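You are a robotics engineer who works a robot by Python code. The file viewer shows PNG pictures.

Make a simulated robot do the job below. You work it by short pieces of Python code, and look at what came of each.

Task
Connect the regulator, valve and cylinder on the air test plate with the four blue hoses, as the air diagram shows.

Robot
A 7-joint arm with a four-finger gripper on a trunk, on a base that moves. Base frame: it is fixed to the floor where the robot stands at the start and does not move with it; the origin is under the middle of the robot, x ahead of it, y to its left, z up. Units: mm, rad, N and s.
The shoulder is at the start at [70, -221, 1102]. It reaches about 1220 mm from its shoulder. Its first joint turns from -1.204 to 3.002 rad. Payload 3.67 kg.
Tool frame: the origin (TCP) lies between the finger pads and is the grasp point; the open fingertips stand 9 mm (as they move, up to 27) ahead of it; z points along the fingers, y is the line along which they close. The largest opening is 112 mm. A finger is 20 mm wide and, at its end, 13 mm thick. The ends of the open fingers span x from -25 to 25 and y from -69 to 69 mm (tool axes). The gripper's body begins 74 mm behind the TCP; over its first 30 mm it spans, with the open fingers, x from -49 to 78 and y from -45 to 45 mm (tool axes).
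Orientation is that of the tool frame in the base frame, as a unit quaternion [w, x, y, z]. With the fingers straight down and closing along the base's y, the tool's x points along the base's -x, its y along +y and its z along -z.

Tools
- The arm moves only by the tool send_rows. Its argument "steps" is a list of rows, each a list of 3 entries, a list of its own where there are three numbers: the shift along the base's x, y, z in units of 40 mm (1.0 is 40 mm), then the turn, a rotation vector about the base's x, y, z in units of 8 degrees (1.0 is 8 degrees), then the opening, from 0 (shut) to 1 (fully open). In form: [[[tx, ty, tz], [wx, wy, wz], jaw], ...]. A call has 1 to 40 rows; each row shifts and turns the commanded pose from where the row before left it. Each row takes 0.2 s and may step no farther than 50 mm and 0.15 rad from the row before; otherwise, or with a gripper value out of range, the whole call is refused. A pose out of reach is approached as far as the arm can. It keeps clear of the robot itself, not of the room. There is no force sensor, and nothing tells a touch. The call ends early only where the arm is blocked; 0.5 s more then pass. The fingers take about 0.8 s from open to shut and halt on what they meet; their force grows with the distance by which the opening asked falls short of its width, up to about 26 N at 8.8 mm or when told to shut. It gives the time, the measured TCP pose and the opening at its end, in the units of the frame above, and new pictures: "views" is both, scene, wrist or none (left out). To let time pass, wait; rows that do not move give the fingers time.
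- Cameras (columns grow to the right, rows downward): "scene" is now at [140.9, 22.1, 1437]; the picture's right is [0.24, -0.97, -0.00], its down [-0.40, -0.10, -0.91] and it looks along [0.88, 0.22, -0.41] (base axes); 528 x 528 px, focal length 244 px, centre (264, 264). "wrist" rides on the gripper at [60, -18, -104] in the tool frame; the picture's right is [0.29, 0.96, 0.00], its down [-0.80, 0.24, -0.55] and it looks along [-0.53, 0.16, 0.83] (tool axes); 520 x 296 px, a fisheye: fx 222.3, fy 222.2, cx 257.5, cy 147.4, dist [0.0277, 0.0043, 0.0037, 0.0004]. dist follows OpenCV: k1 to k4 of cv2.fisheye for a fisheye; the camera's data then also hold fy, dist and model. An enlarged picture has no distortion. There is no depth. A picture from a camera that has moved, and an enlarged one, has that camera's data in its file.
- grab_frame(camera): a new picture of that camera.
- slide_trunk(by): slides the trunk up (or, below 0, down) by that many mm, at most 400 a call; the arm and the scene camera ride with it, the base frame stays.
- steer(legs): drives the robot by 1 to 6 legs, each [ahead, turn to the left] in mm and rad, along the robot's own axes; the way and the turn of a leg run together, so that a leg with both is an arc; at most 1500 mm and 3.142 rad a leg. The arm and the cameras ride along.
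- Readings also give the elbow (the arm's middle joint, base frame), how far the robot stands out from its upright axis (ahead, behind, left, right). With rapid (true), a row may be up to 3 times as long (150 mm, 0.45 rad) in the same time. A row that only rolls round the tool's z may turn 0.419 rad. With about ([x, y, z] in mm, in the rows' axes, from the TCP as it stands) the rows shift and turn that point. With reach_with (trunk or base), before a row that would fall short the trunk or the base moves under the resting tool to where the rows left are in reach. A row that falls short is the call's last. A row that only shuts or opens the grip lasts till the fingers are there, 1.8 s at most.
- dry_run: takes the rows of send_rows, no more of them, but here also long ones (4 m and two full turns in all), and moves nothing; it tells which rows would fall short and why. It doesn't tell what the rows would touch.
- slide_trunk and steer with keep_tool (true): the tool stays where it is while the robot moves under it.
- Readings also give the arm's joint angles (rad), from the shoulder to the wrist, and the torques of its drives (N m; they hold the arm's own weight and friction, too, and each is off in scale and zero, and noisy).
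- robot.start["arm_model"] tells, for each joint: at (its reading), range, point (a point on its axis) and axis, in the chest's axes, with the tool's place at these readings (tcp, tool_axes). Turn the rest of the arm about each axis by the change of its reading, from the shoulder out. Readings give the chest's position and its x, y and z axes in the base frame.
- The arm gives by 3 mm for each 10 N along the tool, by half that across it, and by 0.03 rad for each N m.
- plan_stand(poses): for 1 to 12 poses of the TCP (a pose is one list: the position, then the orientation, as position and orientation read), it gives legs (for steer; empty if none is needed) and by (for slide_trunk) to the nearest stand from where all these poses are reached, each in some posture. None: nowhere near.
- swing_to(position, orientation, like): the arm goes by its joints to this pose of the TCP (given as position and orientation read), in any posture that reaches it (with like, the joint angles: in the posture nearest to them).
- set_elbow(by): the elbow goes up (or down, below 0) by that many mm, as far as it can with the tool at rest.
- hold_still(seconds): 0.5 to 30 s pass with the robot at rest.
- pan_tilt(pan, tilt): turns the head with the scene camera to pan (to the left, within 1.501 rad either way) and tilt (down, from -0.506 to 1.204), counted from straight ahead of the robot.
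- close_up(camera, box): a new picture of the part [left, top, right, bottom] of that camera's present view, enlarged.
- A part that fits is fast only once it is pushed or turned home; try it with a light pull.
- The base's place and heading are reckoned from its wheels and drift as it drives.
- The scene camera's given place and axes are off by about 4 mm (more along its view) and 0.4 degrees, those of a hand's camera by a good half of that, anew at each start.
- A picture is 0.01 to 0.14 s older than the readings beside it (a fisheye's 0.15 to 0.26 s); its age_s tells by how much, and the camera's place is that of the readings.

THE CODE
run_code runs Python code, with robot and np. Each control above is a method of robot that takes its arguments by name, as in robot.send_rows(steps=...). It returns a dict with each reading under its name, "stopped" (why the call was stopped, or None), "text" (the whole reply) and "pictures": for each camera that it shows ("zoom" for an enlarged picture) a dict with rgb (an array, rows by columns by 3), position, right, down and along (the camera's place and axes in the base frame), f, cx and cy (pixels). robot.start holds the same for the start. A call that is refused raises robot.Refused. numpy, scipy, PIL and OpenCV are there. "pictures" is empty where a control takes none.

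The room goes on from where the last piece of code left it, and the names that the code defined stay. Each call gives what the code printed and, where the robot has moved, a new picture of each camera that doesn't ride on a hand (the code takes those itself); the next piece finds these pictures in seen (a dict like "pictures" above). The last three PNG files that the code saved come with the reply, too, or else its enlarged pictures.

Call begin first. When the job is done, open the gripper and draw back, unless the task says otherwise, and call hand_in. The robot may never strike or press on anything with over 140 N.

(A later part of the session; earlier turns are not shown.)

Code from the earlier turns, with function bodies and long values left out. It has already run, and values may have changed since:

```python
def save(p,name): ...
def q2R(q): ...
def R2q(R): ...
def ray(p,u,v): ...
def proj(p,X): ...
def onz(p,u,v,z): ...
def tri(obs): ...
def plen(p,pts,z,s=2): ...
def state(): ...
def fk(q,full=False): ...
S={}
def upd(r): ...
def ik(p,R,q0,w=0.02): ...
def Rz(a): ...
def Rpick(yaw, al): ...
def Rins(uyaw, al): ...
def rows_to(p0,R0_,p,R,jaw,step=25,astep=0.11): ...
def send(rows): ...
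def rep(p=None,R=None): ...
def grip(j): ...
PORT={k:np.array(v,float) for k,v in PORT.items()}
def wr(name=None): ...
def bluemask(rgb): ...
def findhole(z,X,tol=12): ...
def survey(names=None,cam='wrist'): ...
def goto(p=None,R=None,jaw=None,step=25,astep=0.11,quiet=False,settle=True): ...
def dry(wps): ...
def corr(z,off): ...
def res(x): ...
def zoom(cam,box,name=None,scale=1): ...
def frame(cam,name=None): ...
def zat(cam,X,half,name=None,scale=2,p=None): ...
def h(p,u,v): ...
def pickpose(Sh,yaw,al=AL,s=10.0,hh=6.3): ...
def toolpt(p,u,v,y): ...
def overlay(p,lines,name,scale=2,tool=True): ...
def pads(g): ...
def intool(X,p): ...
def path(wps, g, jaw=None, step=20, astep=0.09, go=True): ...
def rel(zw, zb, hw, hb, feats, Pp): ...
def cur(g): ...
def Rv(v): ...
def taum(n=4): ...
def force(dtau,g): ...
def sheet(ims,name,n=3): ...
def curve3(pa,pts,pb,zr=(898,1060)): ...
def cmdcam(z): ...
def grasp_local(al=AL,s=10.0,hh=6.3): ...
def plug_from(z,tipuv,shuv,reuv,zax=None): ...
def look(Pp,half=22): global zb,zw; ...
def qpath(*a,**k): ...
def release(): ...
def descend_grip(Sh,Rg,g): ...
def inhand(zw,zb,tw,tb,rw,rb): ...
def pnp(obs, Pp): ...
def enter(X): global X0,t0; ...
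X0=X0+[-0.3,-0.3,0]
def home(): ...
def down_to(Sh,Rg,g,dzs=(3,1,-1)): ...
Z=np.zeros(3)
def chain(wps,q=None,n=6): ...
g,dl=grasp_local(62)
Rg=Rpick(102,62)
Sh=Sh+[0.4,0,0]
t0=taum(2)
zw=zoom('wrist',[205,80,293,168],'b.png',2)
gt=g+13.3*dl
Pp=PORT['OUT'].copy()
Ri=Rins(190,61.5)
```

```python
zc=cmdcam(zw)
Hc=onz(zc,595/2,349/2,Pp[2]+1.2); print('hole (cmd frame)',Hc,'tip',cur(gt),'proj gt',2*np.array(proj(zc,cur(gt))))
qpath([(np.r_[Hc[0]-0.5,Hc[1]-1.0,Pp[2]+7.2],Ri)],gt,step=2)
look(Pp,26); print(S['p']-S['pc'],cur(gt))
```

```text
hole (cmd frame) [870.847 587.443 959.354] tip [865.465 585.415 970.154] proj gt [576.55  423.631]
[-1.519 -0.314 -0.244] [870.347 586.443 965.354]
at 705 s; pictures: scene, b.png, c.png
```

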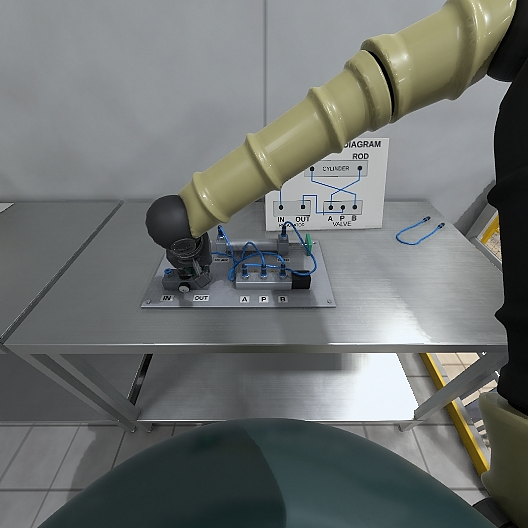

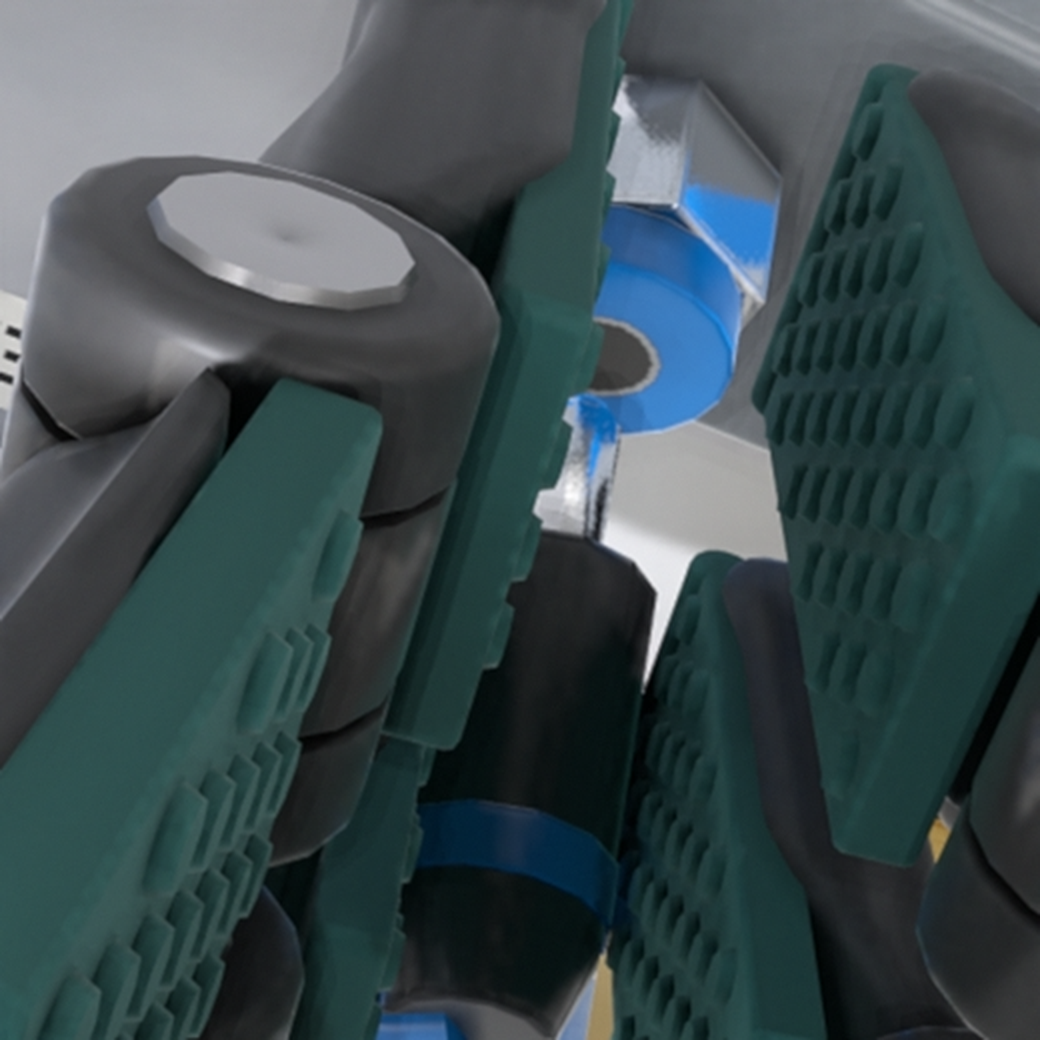

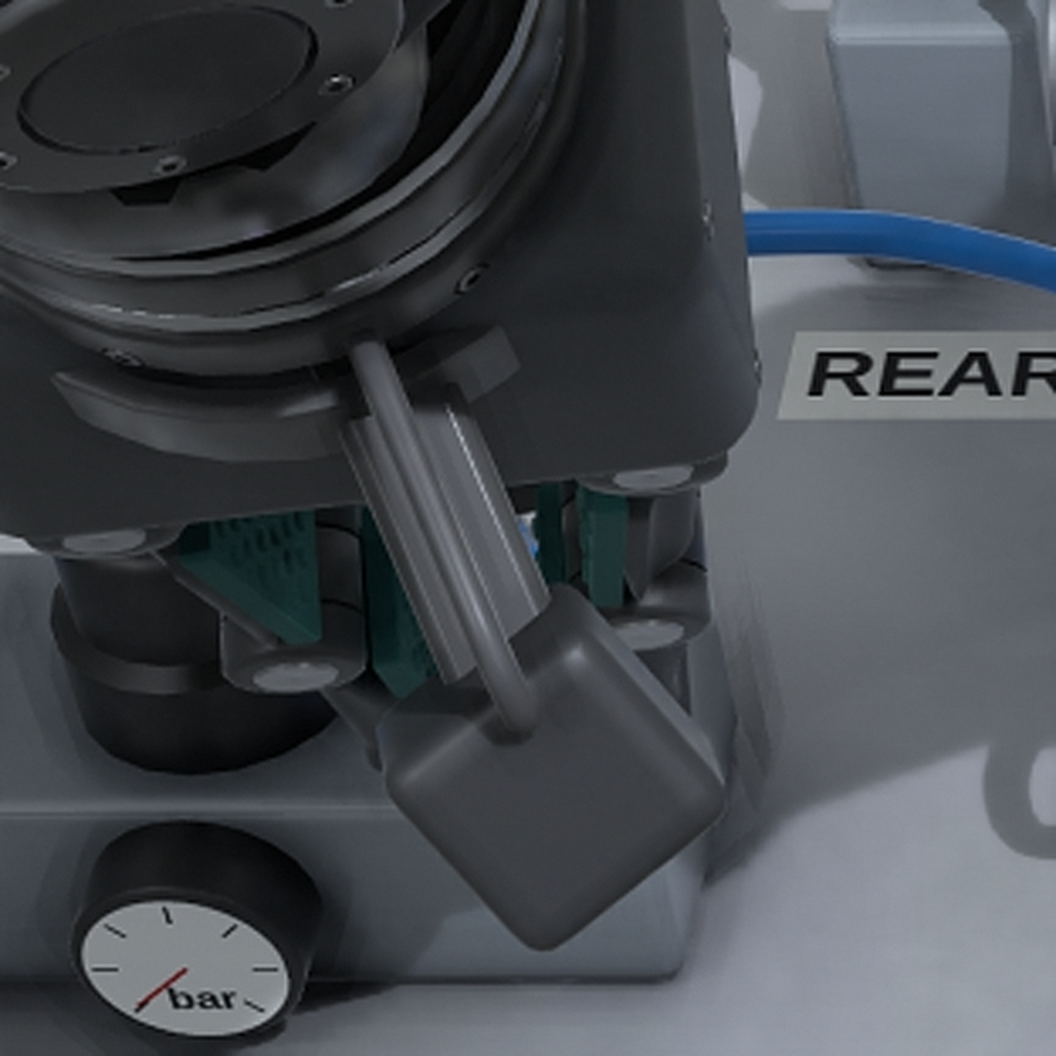

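```python
if enter(cur(gt)+[-0.3,1.1,-0.5]): home()
look(Pp,26)
```

```text
-6 F [1.962 0.393 2.383] [-2.519 -0.814 -0.644]
-9 F [3.805 0.816 2.614] [-0.619 -1.214  0.856]
-12 F [ 2.42  -1.909  2.255] [-0.819 -0.114  1.156]
-16 F [5.421 1.133 7.679] z 986.3 gap 13.8
-20 F [ 3.537  0.72  11.869] z 983.8 gap 13.8
-23 F [ 1.802 -1.637 10.027] z 980.1 gap 13.8
-26 F [ 2.409 -0.438 15.642] z 979.9 gap 13.8
-16.9 F [ 3.169 -0.104 -2.301] z 980.4 gap 13.8
-26 F [ 1.429 -1.832 14.717] z 979.9 gap 13.8
at 729 s; pictures: scene, a.png, b.png, c.png
```

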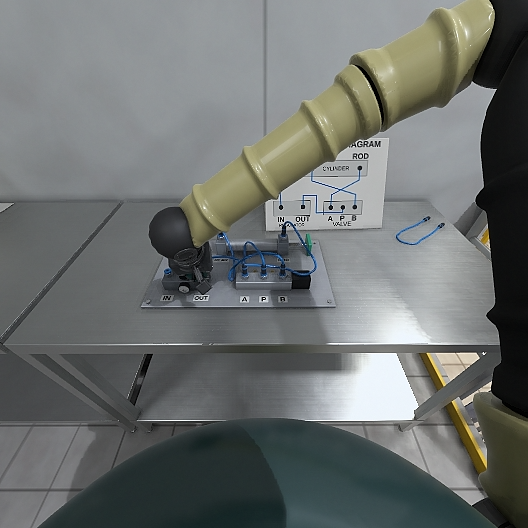

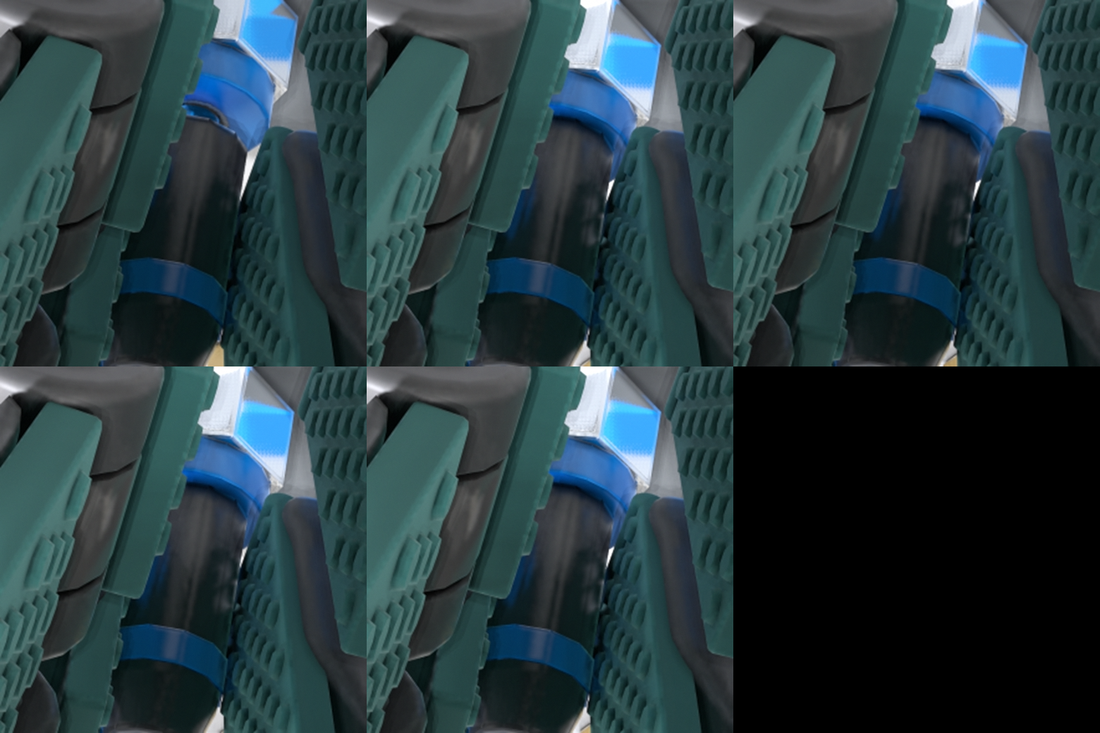

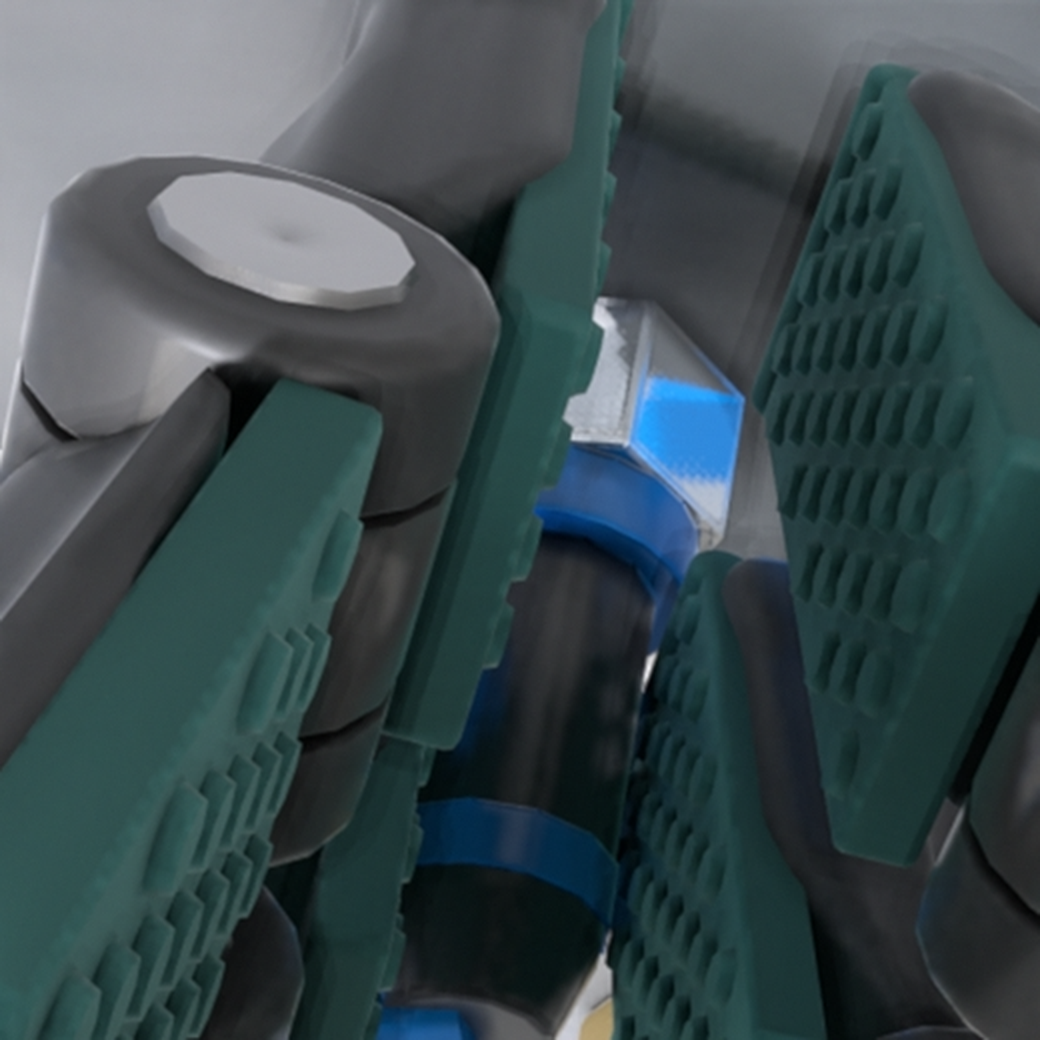

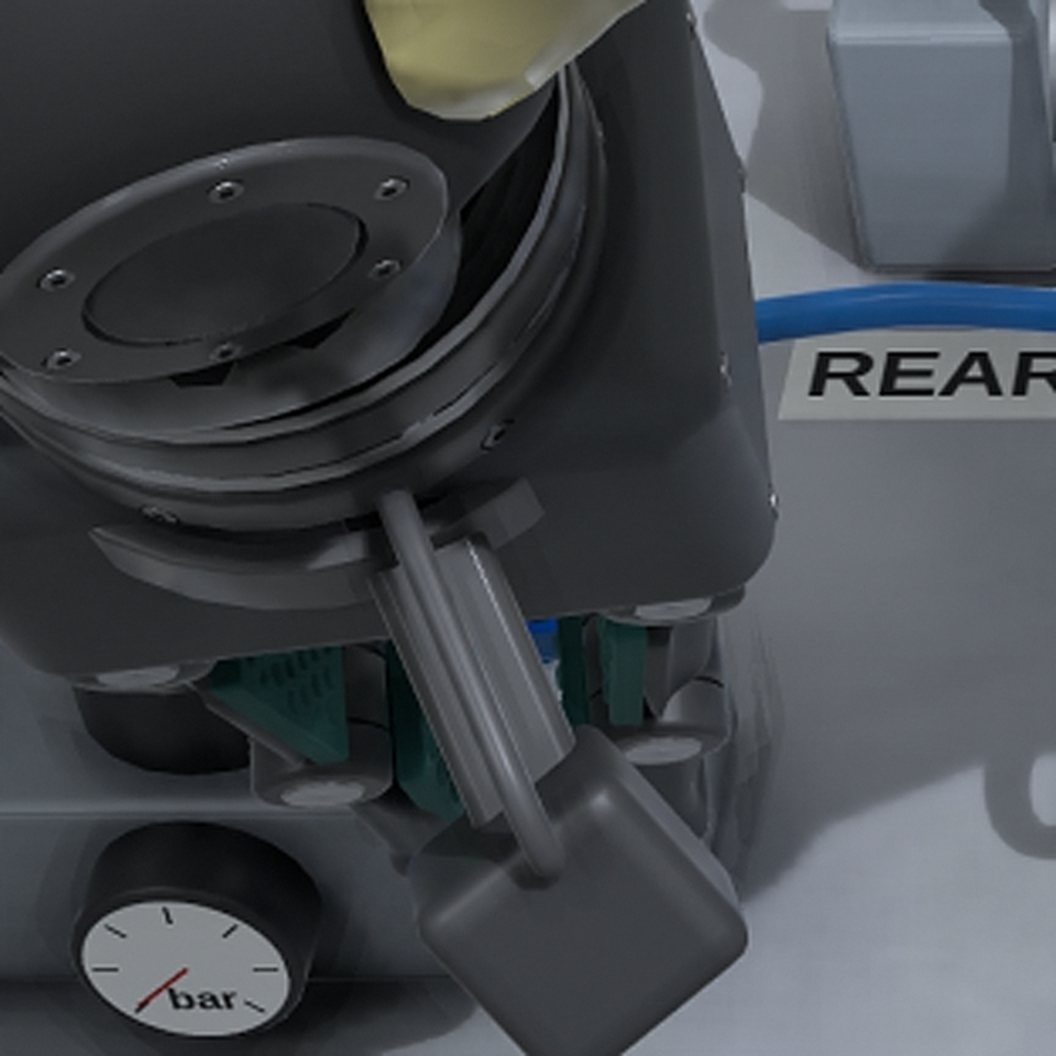

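```python
qpath([(X0+[0,0,-28],Ri)],gt,step=1.5); print(force(taum(2)-t0,gt),S['p'])
qpath([(X0+[0,0,-20.5],Ri)],gt,step=1.5)
grip(0.175)
ud=np.array([np.cos(np.radians(190)),np.sin(np.radians(190)),0])
goto(S['pc']+ud*28+[0,0,14],step=5,quiet=True); goto(S['pc']+ud*50+[0,0,70],step=15,quiet=True)
qpath([([760,450,1170],Rpick(150,-15)),([850,100,1170],Rpick(60,0)),([1000,-90,1120],Rpick(-20,0))],Z,jaw=0.28,step=30)
zs=zoom('scene',[150,190,320,360],'a.png',2)
robot.pan_tilt(pan=-0.6,tilt=0.6); zs=zat('scene',np.array([1140,-130,905.]),45,'b.png'); pw=frame('wrist','c.png'); print(S['q'])
```

```text
[ 6.288  0.191 19.81 ] [841.5 580.3 979.7]
gap 19.9
[2.611 0.944 0.548 1.592 2.101 1.501 0.674]
at 748 s; pictures: scene, a.png, b.png, c.png
```

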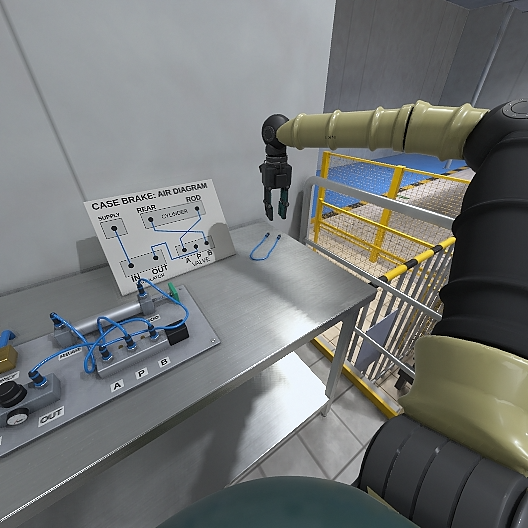

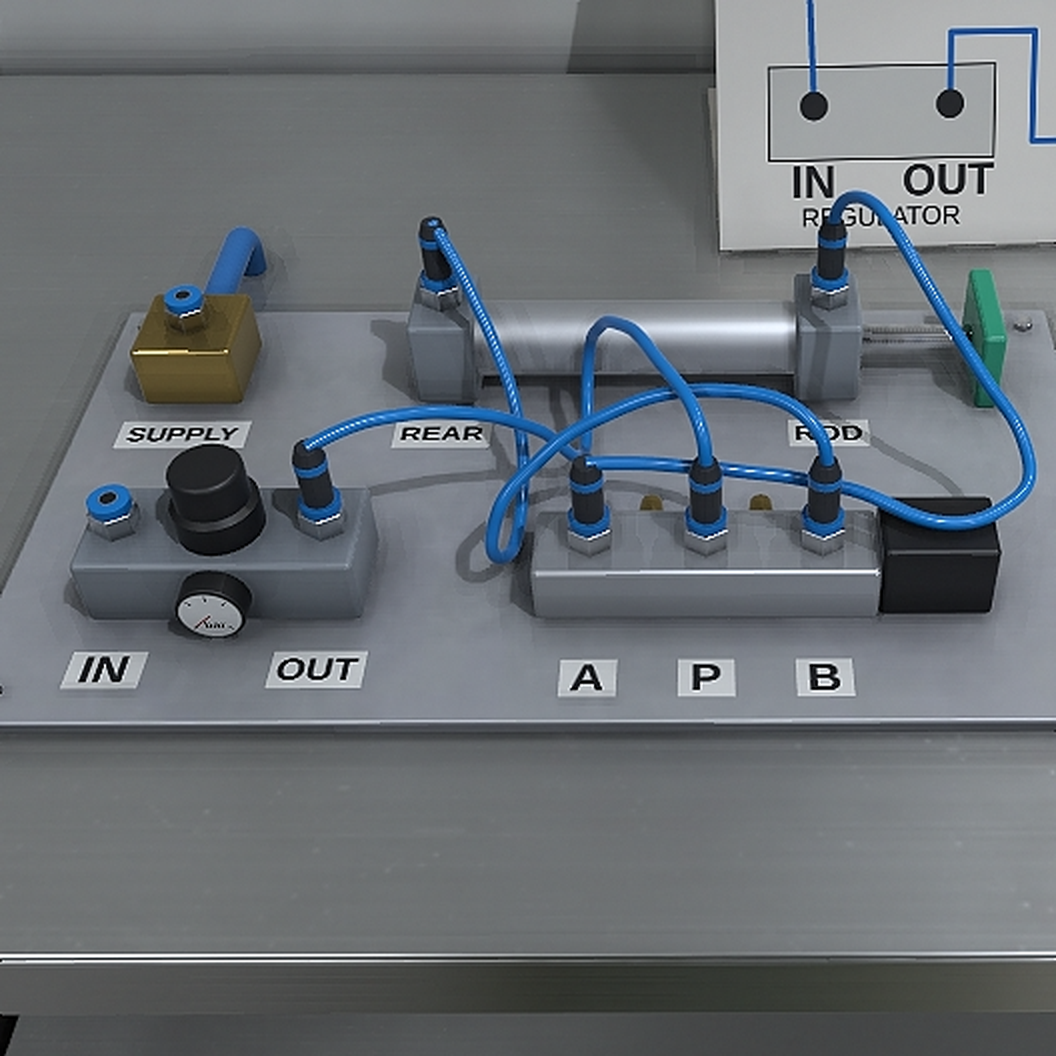

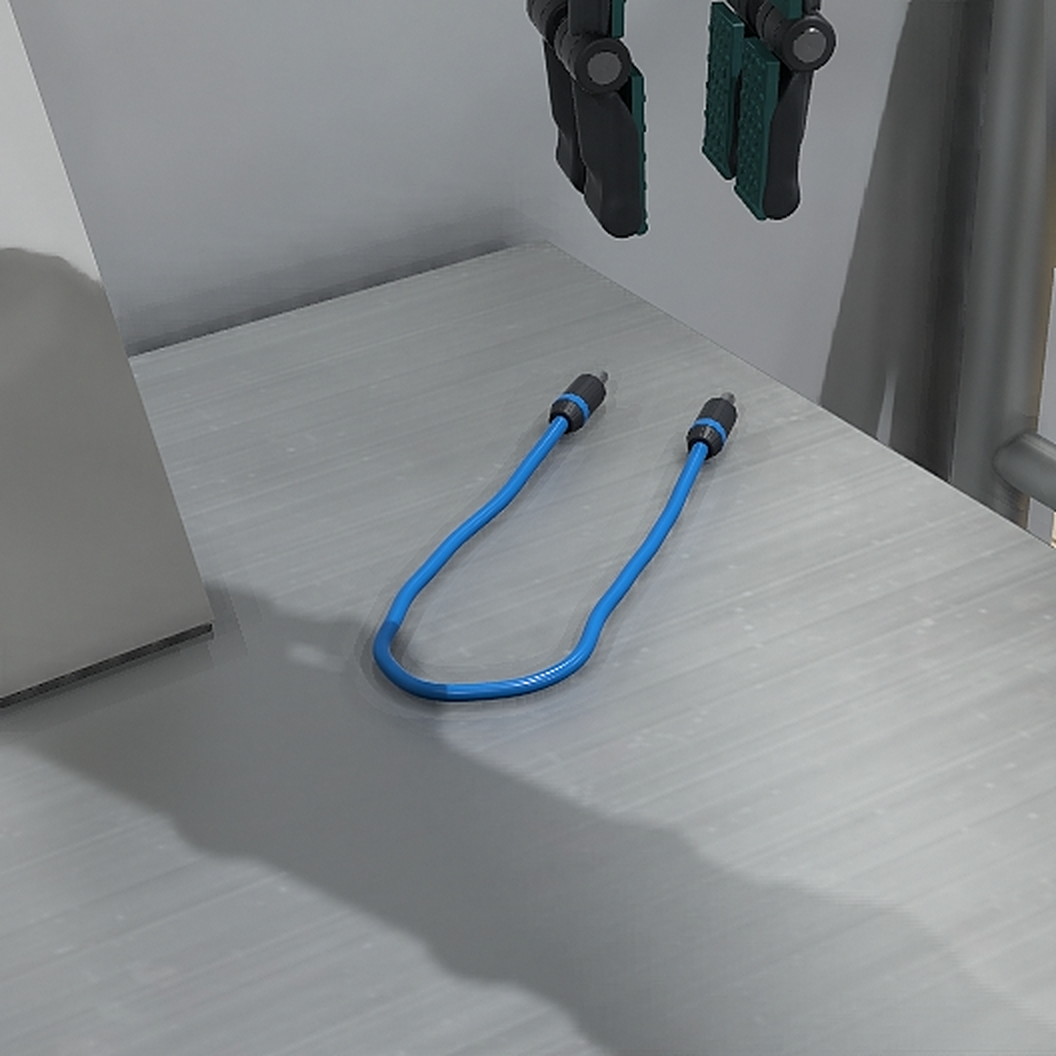

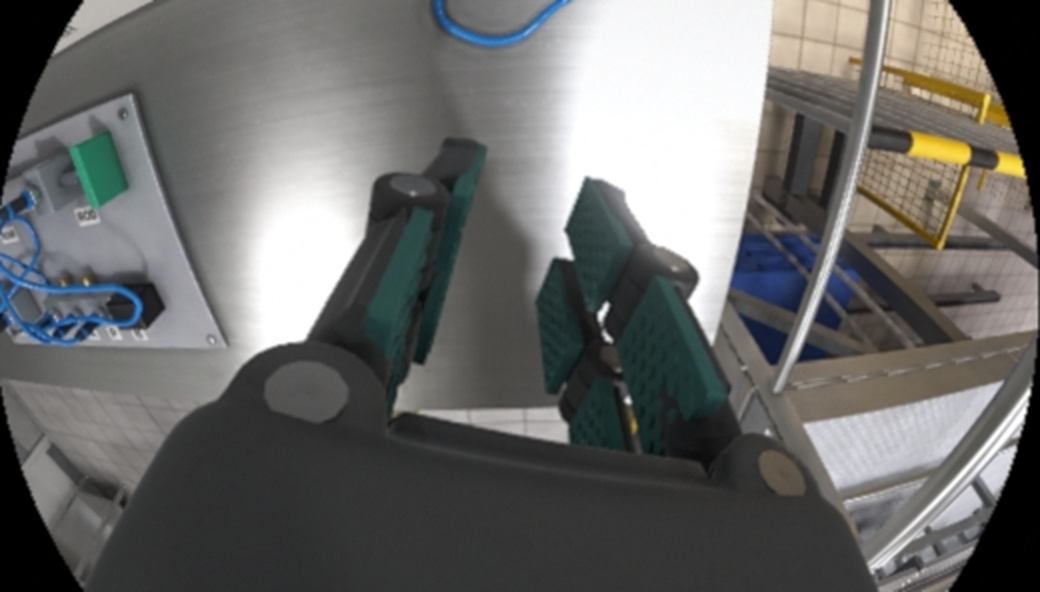

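```python
Sh,yaw=plug_from(zs,(605,373),(592,388),(563,421))
Rg=Rpick(yaw,62)
W=[([1120,-160,1100],Rpick(yaw,20)),(Sh+[0,0,90],Rg),(Sh+[0,0,0],Rg),(Sh+[0,0,60],Rg),([1050,-130,1150],Rpick(-30,10)),([900,0,1280],Rins(30,61.5)),([760,150,1290],Rins(135,61.5)),([700,500,1290],Rins(135,61.5)),([720,850,1280],Rins(135,61.5)),([900,900,1260],Rins(135,61.5))]
chain([(np.array(X)-R@g,R) for X,R in W])
path(W,g,go=False)
```

```text
tip [1221.219 -221.863  906.8  ] sh [1213.607 -210.227  906.8  ] rear [1197.443 -185.256  906.8  ] yaw -56.99700425378766 len 13.904861698873848 29.745715733154064
[1124. -161. 1136.] [2.5  0.75 0.46 1.34 1.94 1.29 1.23] 0.0
[1204. -190. 1025.] [2.33 0.58 0.24 1.49 1.09 1.   2.  ] 0.0
[1204. -190.  935.] [2.21 0.58 0.24 1.49 1.   0.99 2.14] 0.0
[1204. -190.  995.] [2.29 0.58 0.24 1.5  1.06 1.   2.05] 0.0
[1059. -132. 1185.] [2.61 0.87 0.55 1.42 2.05 1.43 0.75] 0.0
[ 923.   17. 1302.] [ 2.79  0.45  0.3   1.48  2.47  1.91 -0.31] 0.0
[ 738.  168. 1312.] [ 2.87  0.89  1.12  2.21  2.06  1.82 -1.27] 0.049
[ 678.  518. 1312.] [ 2.83  0.2   1.33  1.95  2.38  1.63 -0.91] 0.0
[ 698.  868. 1302.] [ 2.54 -0.3   1.57  1.34  2.19  1.75 -0.79] 0.622
[ 878.  918. 1282.] [ 2.28 -0.3   1.57  1.17  1.86  1.73 -0.96] 1.105
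would fall short: row 24, 25, 26 (row 24: the arm would meet the robot's body; short by 112.0 mm and 0.0 rad; no clear posture reaches the last pose from here; with reach_with the robot looks for a place from which the rows are in reach)
at 748 s; pictures: scene
```

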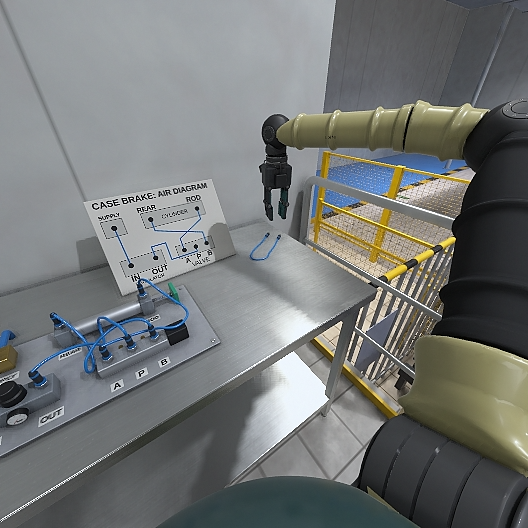

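```python
print(S['r']['text'])
gt=g+12*dl
def test(name,W,gg):
    p0,R_=S['pc'],S['Rc']; rows=[]
    for X,R in W:
        p=np.array(X)-R@gg; rows+=rows_to(p0,R_,p,R,S['jaw'],400,1.0); p0,R_=p,R
    print(name,len(rows),robot.dry_run(steps=rows)['text'][:160])
pre=[([850,100,1200],Rins(60,61.5)),([800,500,1150],Rins(120,61.5))]
for u in (110,135,160,180): test(('IN',u),pre+[(PORT['IN']+[0,0,-20],Rins(u,61.5))],gt)
for u in (20,50,80,110,150,180): test(('SUP',u),pre+[(PORT['SUP']+[0,0,30],Rins(u,61.5)),(PORT['SUP']+[0,0,-20],Rins(u,61.5))],gt)
for X,yw in (([960,850,907],15),([900,820,907],0),([760,800,907],92),([900,820,907],45)): 
    test(('pick',X,yw),pre+[(np.array(X)+[0,0,60],Rpick(yw,30)),(X,Rpick(yw,62))],g); test(('vert',X,yw),pre+[(X,Rpick(yw,0))],g)
for X,u in (([690,830,1260],180),([690,780,1260],180),([850,850,1260],180),([800,850,1260],200)): test(('lay',X,u),pre+[(X,Rins(u,61.5))],gt)
```

```text
t: 746.5
position: [997.8, -88.7, 1119.6]
orientation: [0.003, 0.985, -0.17, -0.005]
finger_gap: 30.9
joint angles: [2.611, 0.944, 0.548, 1.592, 2.101, 1.501, 0.674]
joint torques: [25.96, -30.45, 20.05, -5.22, 0.05, -0.17, 0.22]
elbow: [536.2, -212.5, 1361.7]
joints allow a turn about the tool's z of: [2.793, -3.665]
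trunk travel left (down, up): [-550.0, 290.0]
robot x, y, heading: [278.4, 417.3, -0.003]
stands out: [811.0, 280.0, 300.0, 726.0]
chest position: [276.2, 417.5, 1100.6]
chest axes: [[1.0, 0.0007, -0.0003], [-0.0007, 1.0, 0.0006], [0.0003, -0.0006, 1.0]]
head pan, tilt: [0.0, 0.749]
('IN', 110) 5 every row is in reach
('IN', 135) 5 every row is in reach
('IN', 160) 5 every row is in reach
('IN', 180) 6 every row is in reach
('SUP', 20) 7 every row is in reach
('SUP', 50) 7 every row is in reach
('SUP', 80) 6 every row is in reach
('SUP', 110) 6 every row is in reach
('SUP', 150) 6 every row is in reach
('SUP', 180) 7 every row is in reach
('pick', [960, 850, 907], 15) 8 would fall short: row 8 (row 8: the arm would meet the robot's body; short by 53.0 mm and 0.419 rad; another posture of the arm reaches the last pose; with reac
('vert', [960, 850, 907], 15) 6 every row is in reach
('pick', [900, 820, 907], 0) 8 would fall short: row 8 (row 8: the arm would meet the robot's body; short by 61.0 mm and 0.489 rad; the last pose is in reach with the trunk moved by 50.0 mm; 
('vert', [900, 820, 907], 0) 7 every row is in reach
('pick', [760, 800, 907], 92) 7 every row is in reach
('vert', [760, 800, 907], 92) 5 every row is in reach
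('pick', [900, 820, 907], 45) 7 every row is in reach
('vert', [900, 820, 907], 45) 6 every row is in reach
('lay', [690, 830, 1260], 180) 6 every row is in reach
('lay', [690, 780, 1260], 180) 6 every row is in reach
('lay', [850, 850, 1260], 180) 6 every row is in reach
('lay', [800, 850, 1260], 200) 6 every row is in reach
at 748 s; pictures: scene
```

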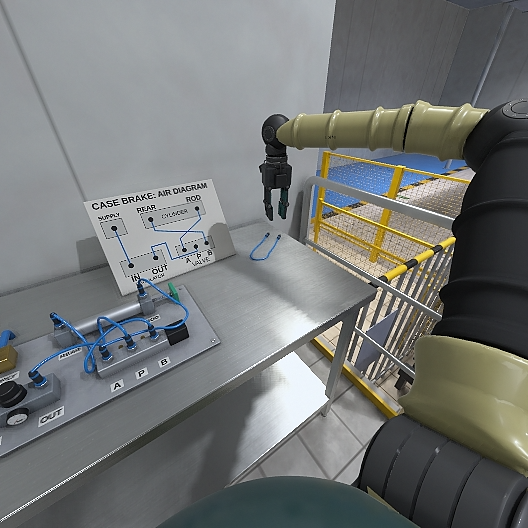

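```python
qpath([([1120,-170,1090],Rpick(yaw,20)),(Sh+[0,0,110],Rpick(yaw,50)),(Sh+[0,0,70],Rg)],g,jaw=0.28,step=15)
zb=zat('scene',np.array([1140,-90,1000.]),70,'c.png'); print(S['q'],S['r']['elbow'])
```

```text
[2.311 0.56  0.216 1.496 1.098 0.981 2.049] [699.5, -73.1, 1376.3]
at 753 s; pictures: scene, c.png
```

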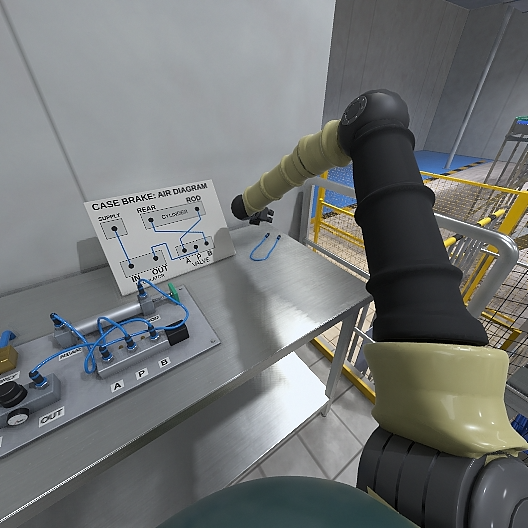

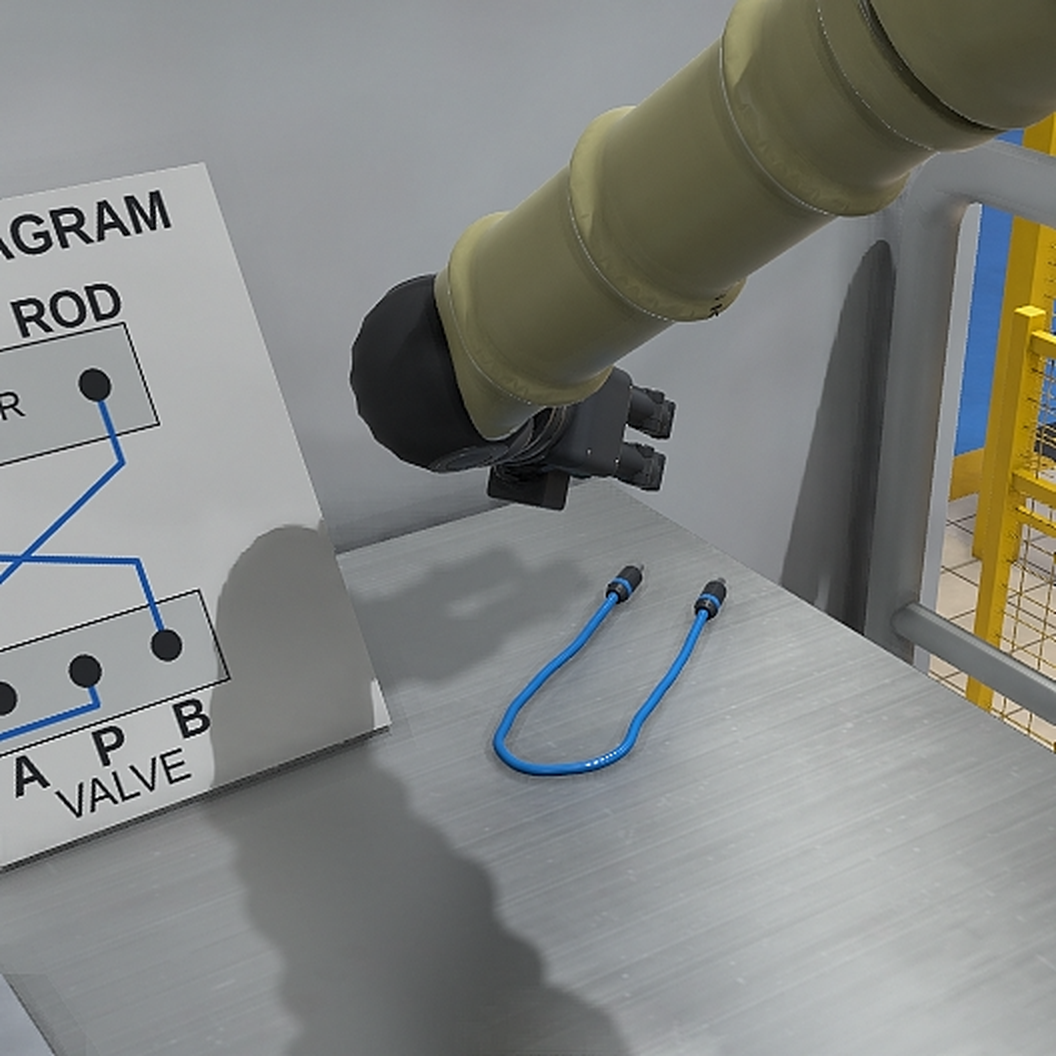

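```python
qpath([(Sh+[0,0,30],Rg)],g,step=10)
zw=cmdcam(zat('wrist',Sh,44,'b.png')); print(S['q'],S['p']-S['pc'])
```

```text
[2.257 0.562 0.216 1.492 1.058 0.979 2.101] [-1.393 -0.004  0.491]
at 754 s; pictures: scene, b.png
```

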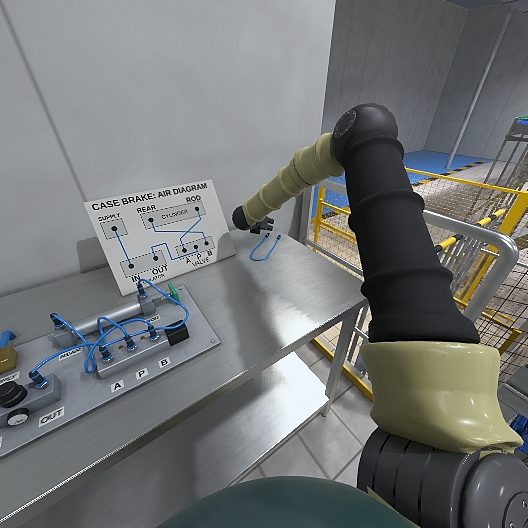

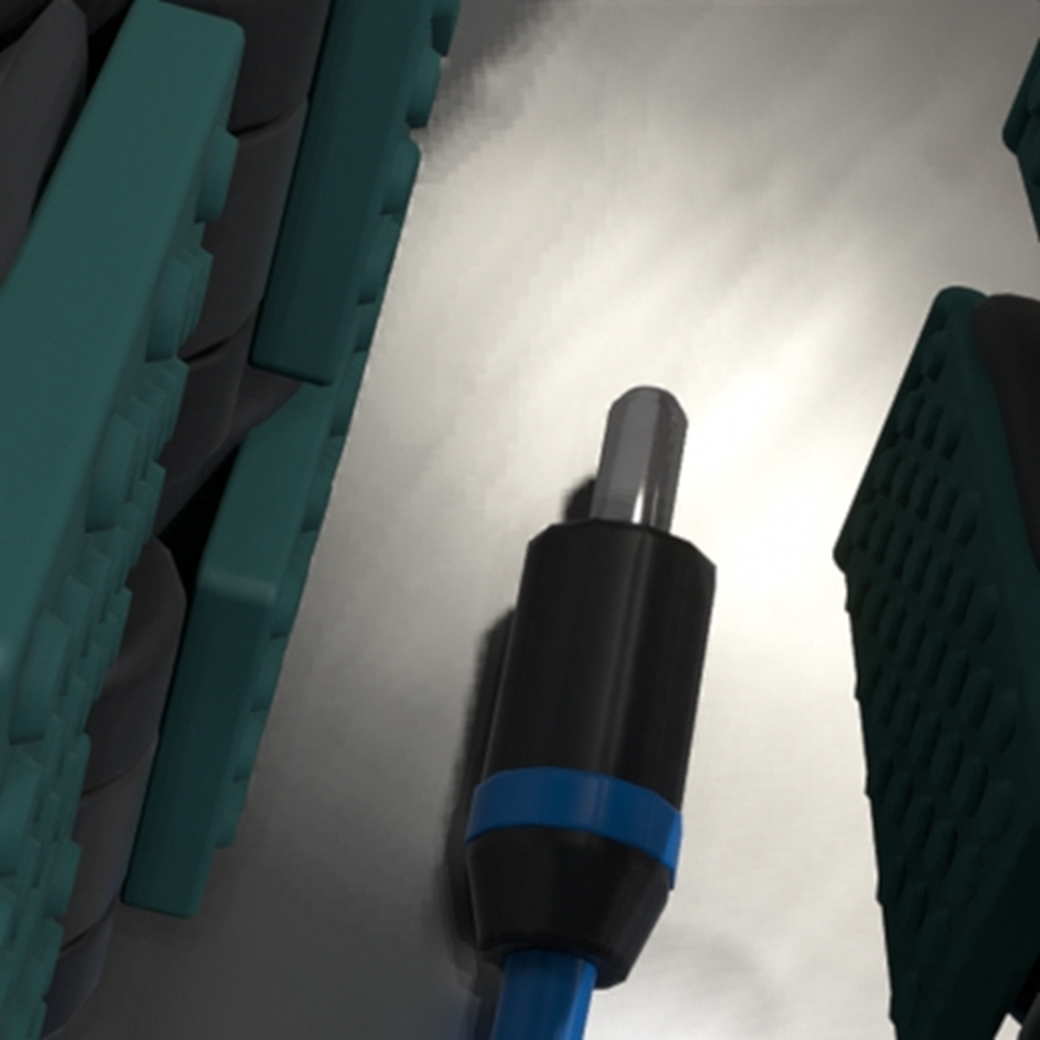

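```python
Sh,yaw=plug_from(zw,(650,392),(621,562),(551,972))
Rg=Rpick(yaw,62)
descend_grip(Sh,Rg,g)
qpath([(Sh+[0,0,40],Rg)],g,step=8)
zw=zoom('wrist',[205,80,293,168],'b.png',2); print(S['gap'])
```

```text
tip [1215.02  -223.568  906.8  ] sh [1207.077 -211.59   906.8  ] rear [1190.158 -186.069  906.8  ] yaw -56.4554765306777 len 14.372464125556561 30.61961812964097
2 F [ 0.745 -1.022  0.453] [-0.977 -0.848 -0.309]
0 F [ 0.844 -0.845  0.352] [-2.077  1.052  0.491]
-1 F [ 0.546 -1.332  1.057] [-1.877  1.052  1.091]
gap 14.0
14.0
at 763 s; pictures: scene, b.png
```

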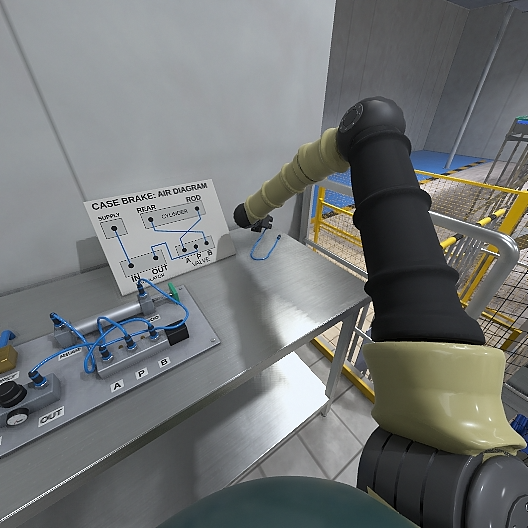

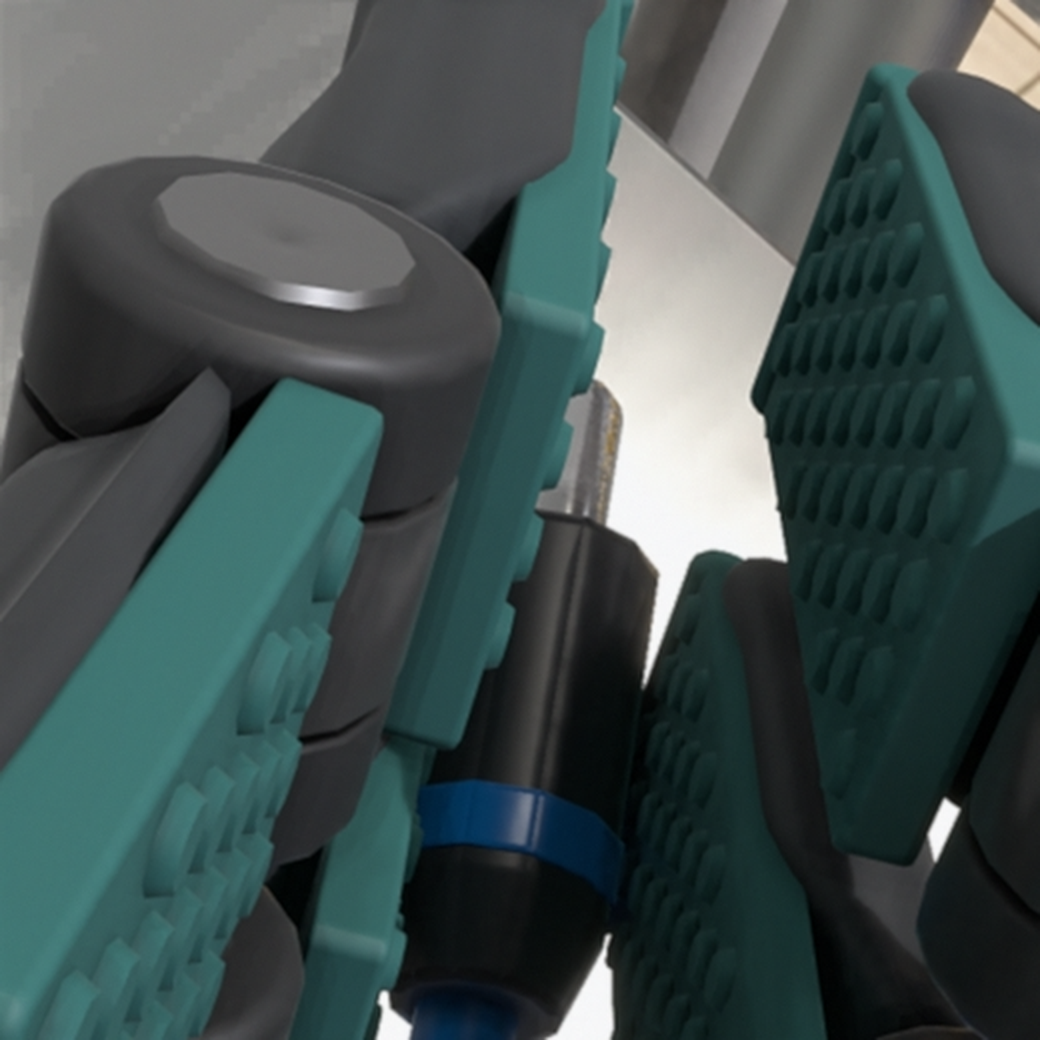

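```python
gt=g+14.5*dl
qpath([([1170,-185,1060],Rpick(yaw,45)),([1090,-150,1170],Rpick(-35,10)),([980,-70,1270],Rins(10,61.5)),([800,130,1295],Rins(60,61.5))],gt,step=18)
robot.pan_tilt(pan=-0.5,tilt=0.45); robot.hold_still(seconds=1)
zw=zoom('wrist',[205,80,293,168],'b.png',2); zb=zat('scene',cur(g),28,'c.png'); print(S['gap'],S['q'])
```

```text
14.0 [ 2.962  0.45   0.553  1.822  2.443  1.873 -0.452]
at 776 s; pictures: scene, b.png, c.png
```

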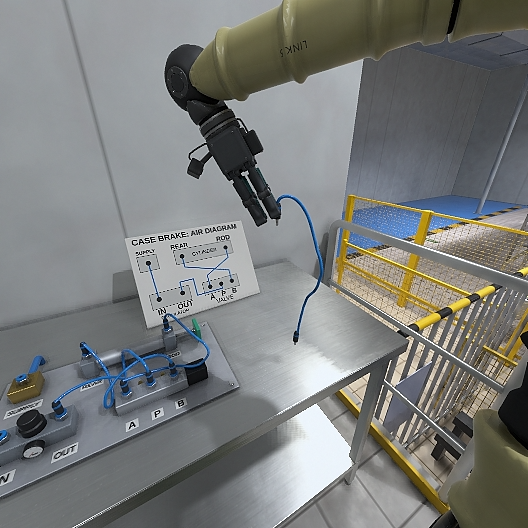

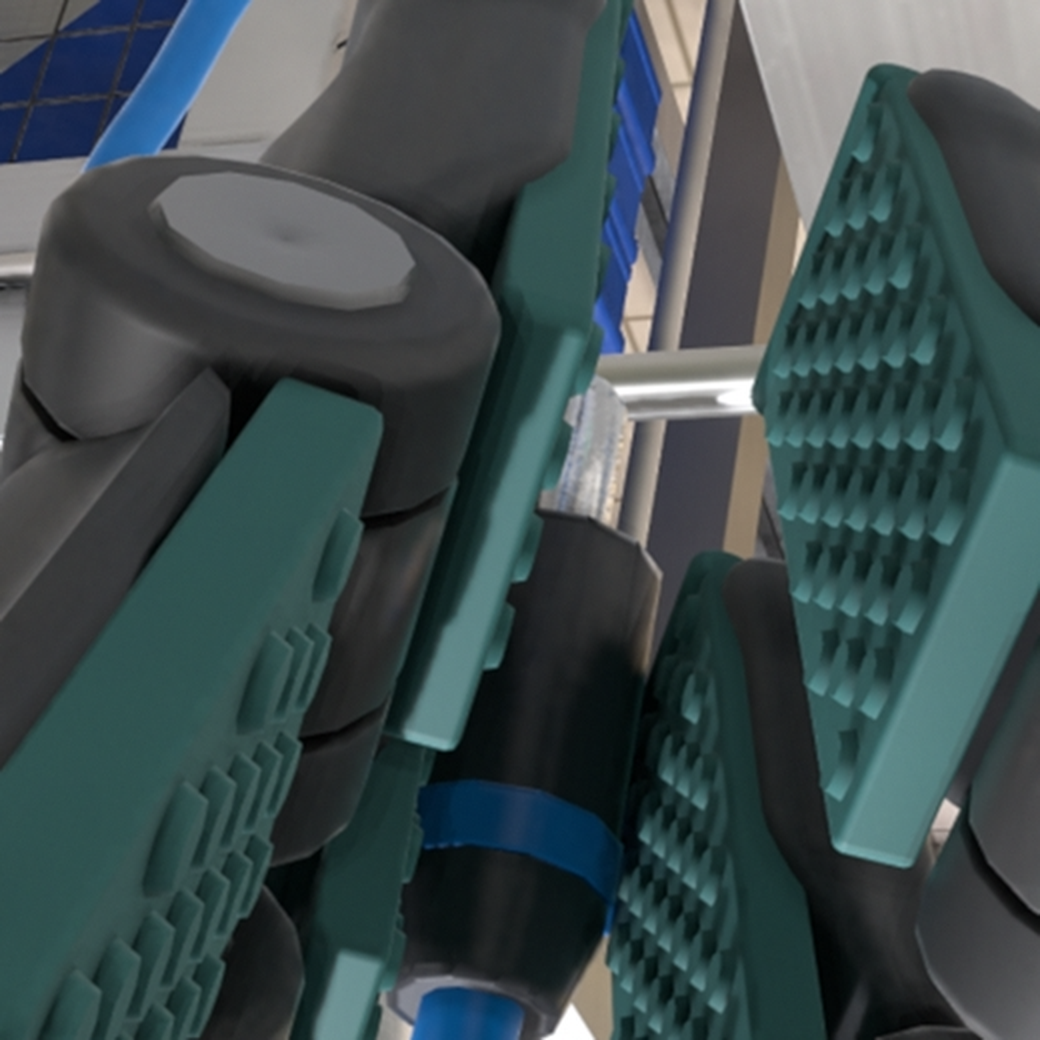

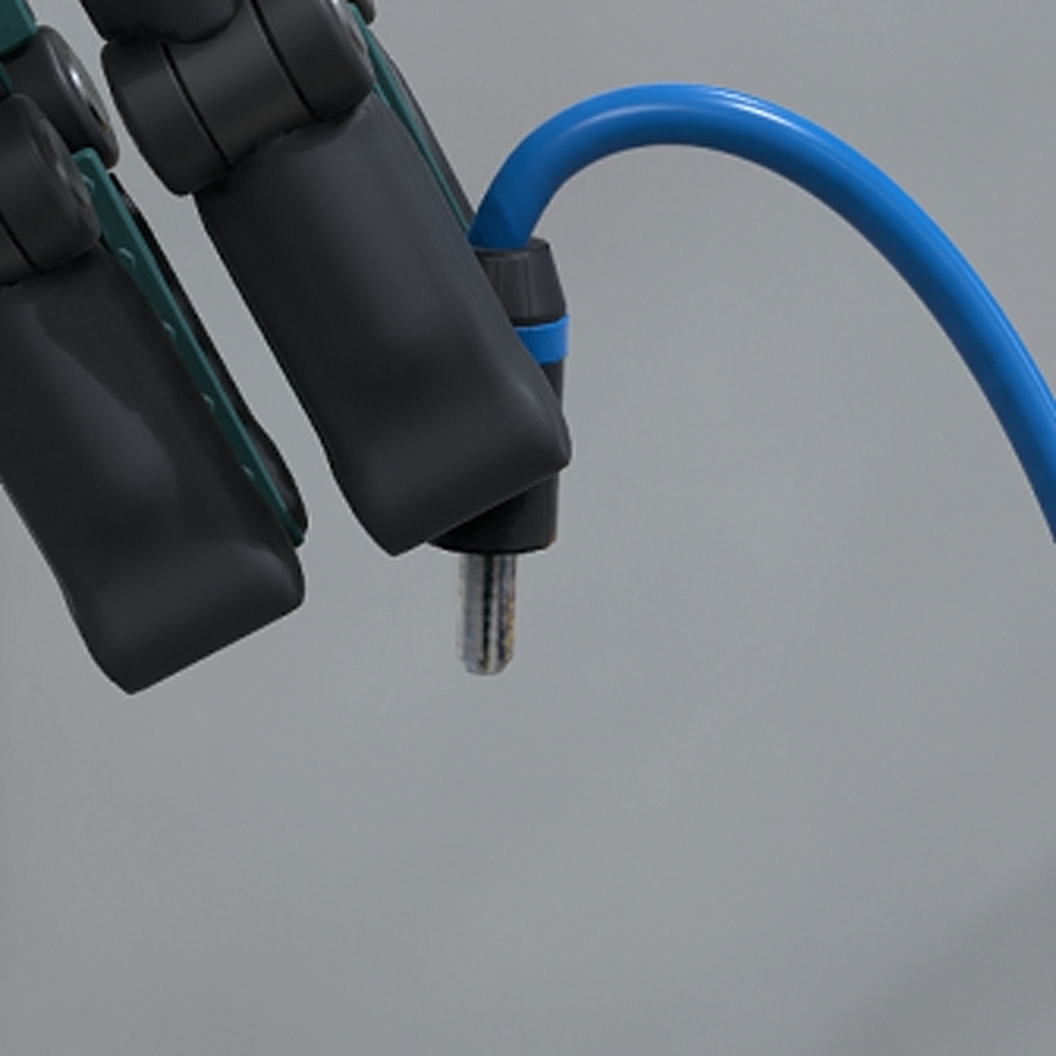

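```python
print(2*np.array(proj(zb,cur(gt))),2*np.array(proj(zb,cur(gt)+[0,0,43])))
Ri=Rins(175,61.5)
qpath([([770,150,1300],Rins(120,61.5)),([740,170,1300],Ri),([690,330,1300],Ri),([690,800,1295],Ri)],gt,step=15)
robot.pan_tilt(pan=0.3,tilt=0.75)
robot.hold_still(seconds=2)
ps=frame('scene','a.png'); pw=frame('wrist','b.png'); print(S['q'],S['gap'])
```

```text
[525.53  664.644] [536.7  247.98]
[ 2.67  -0.188  1.585  1.525  2.166  1.541 -1.368] 14.0
at 798 s; pictures: scene, a.png, b.png
```

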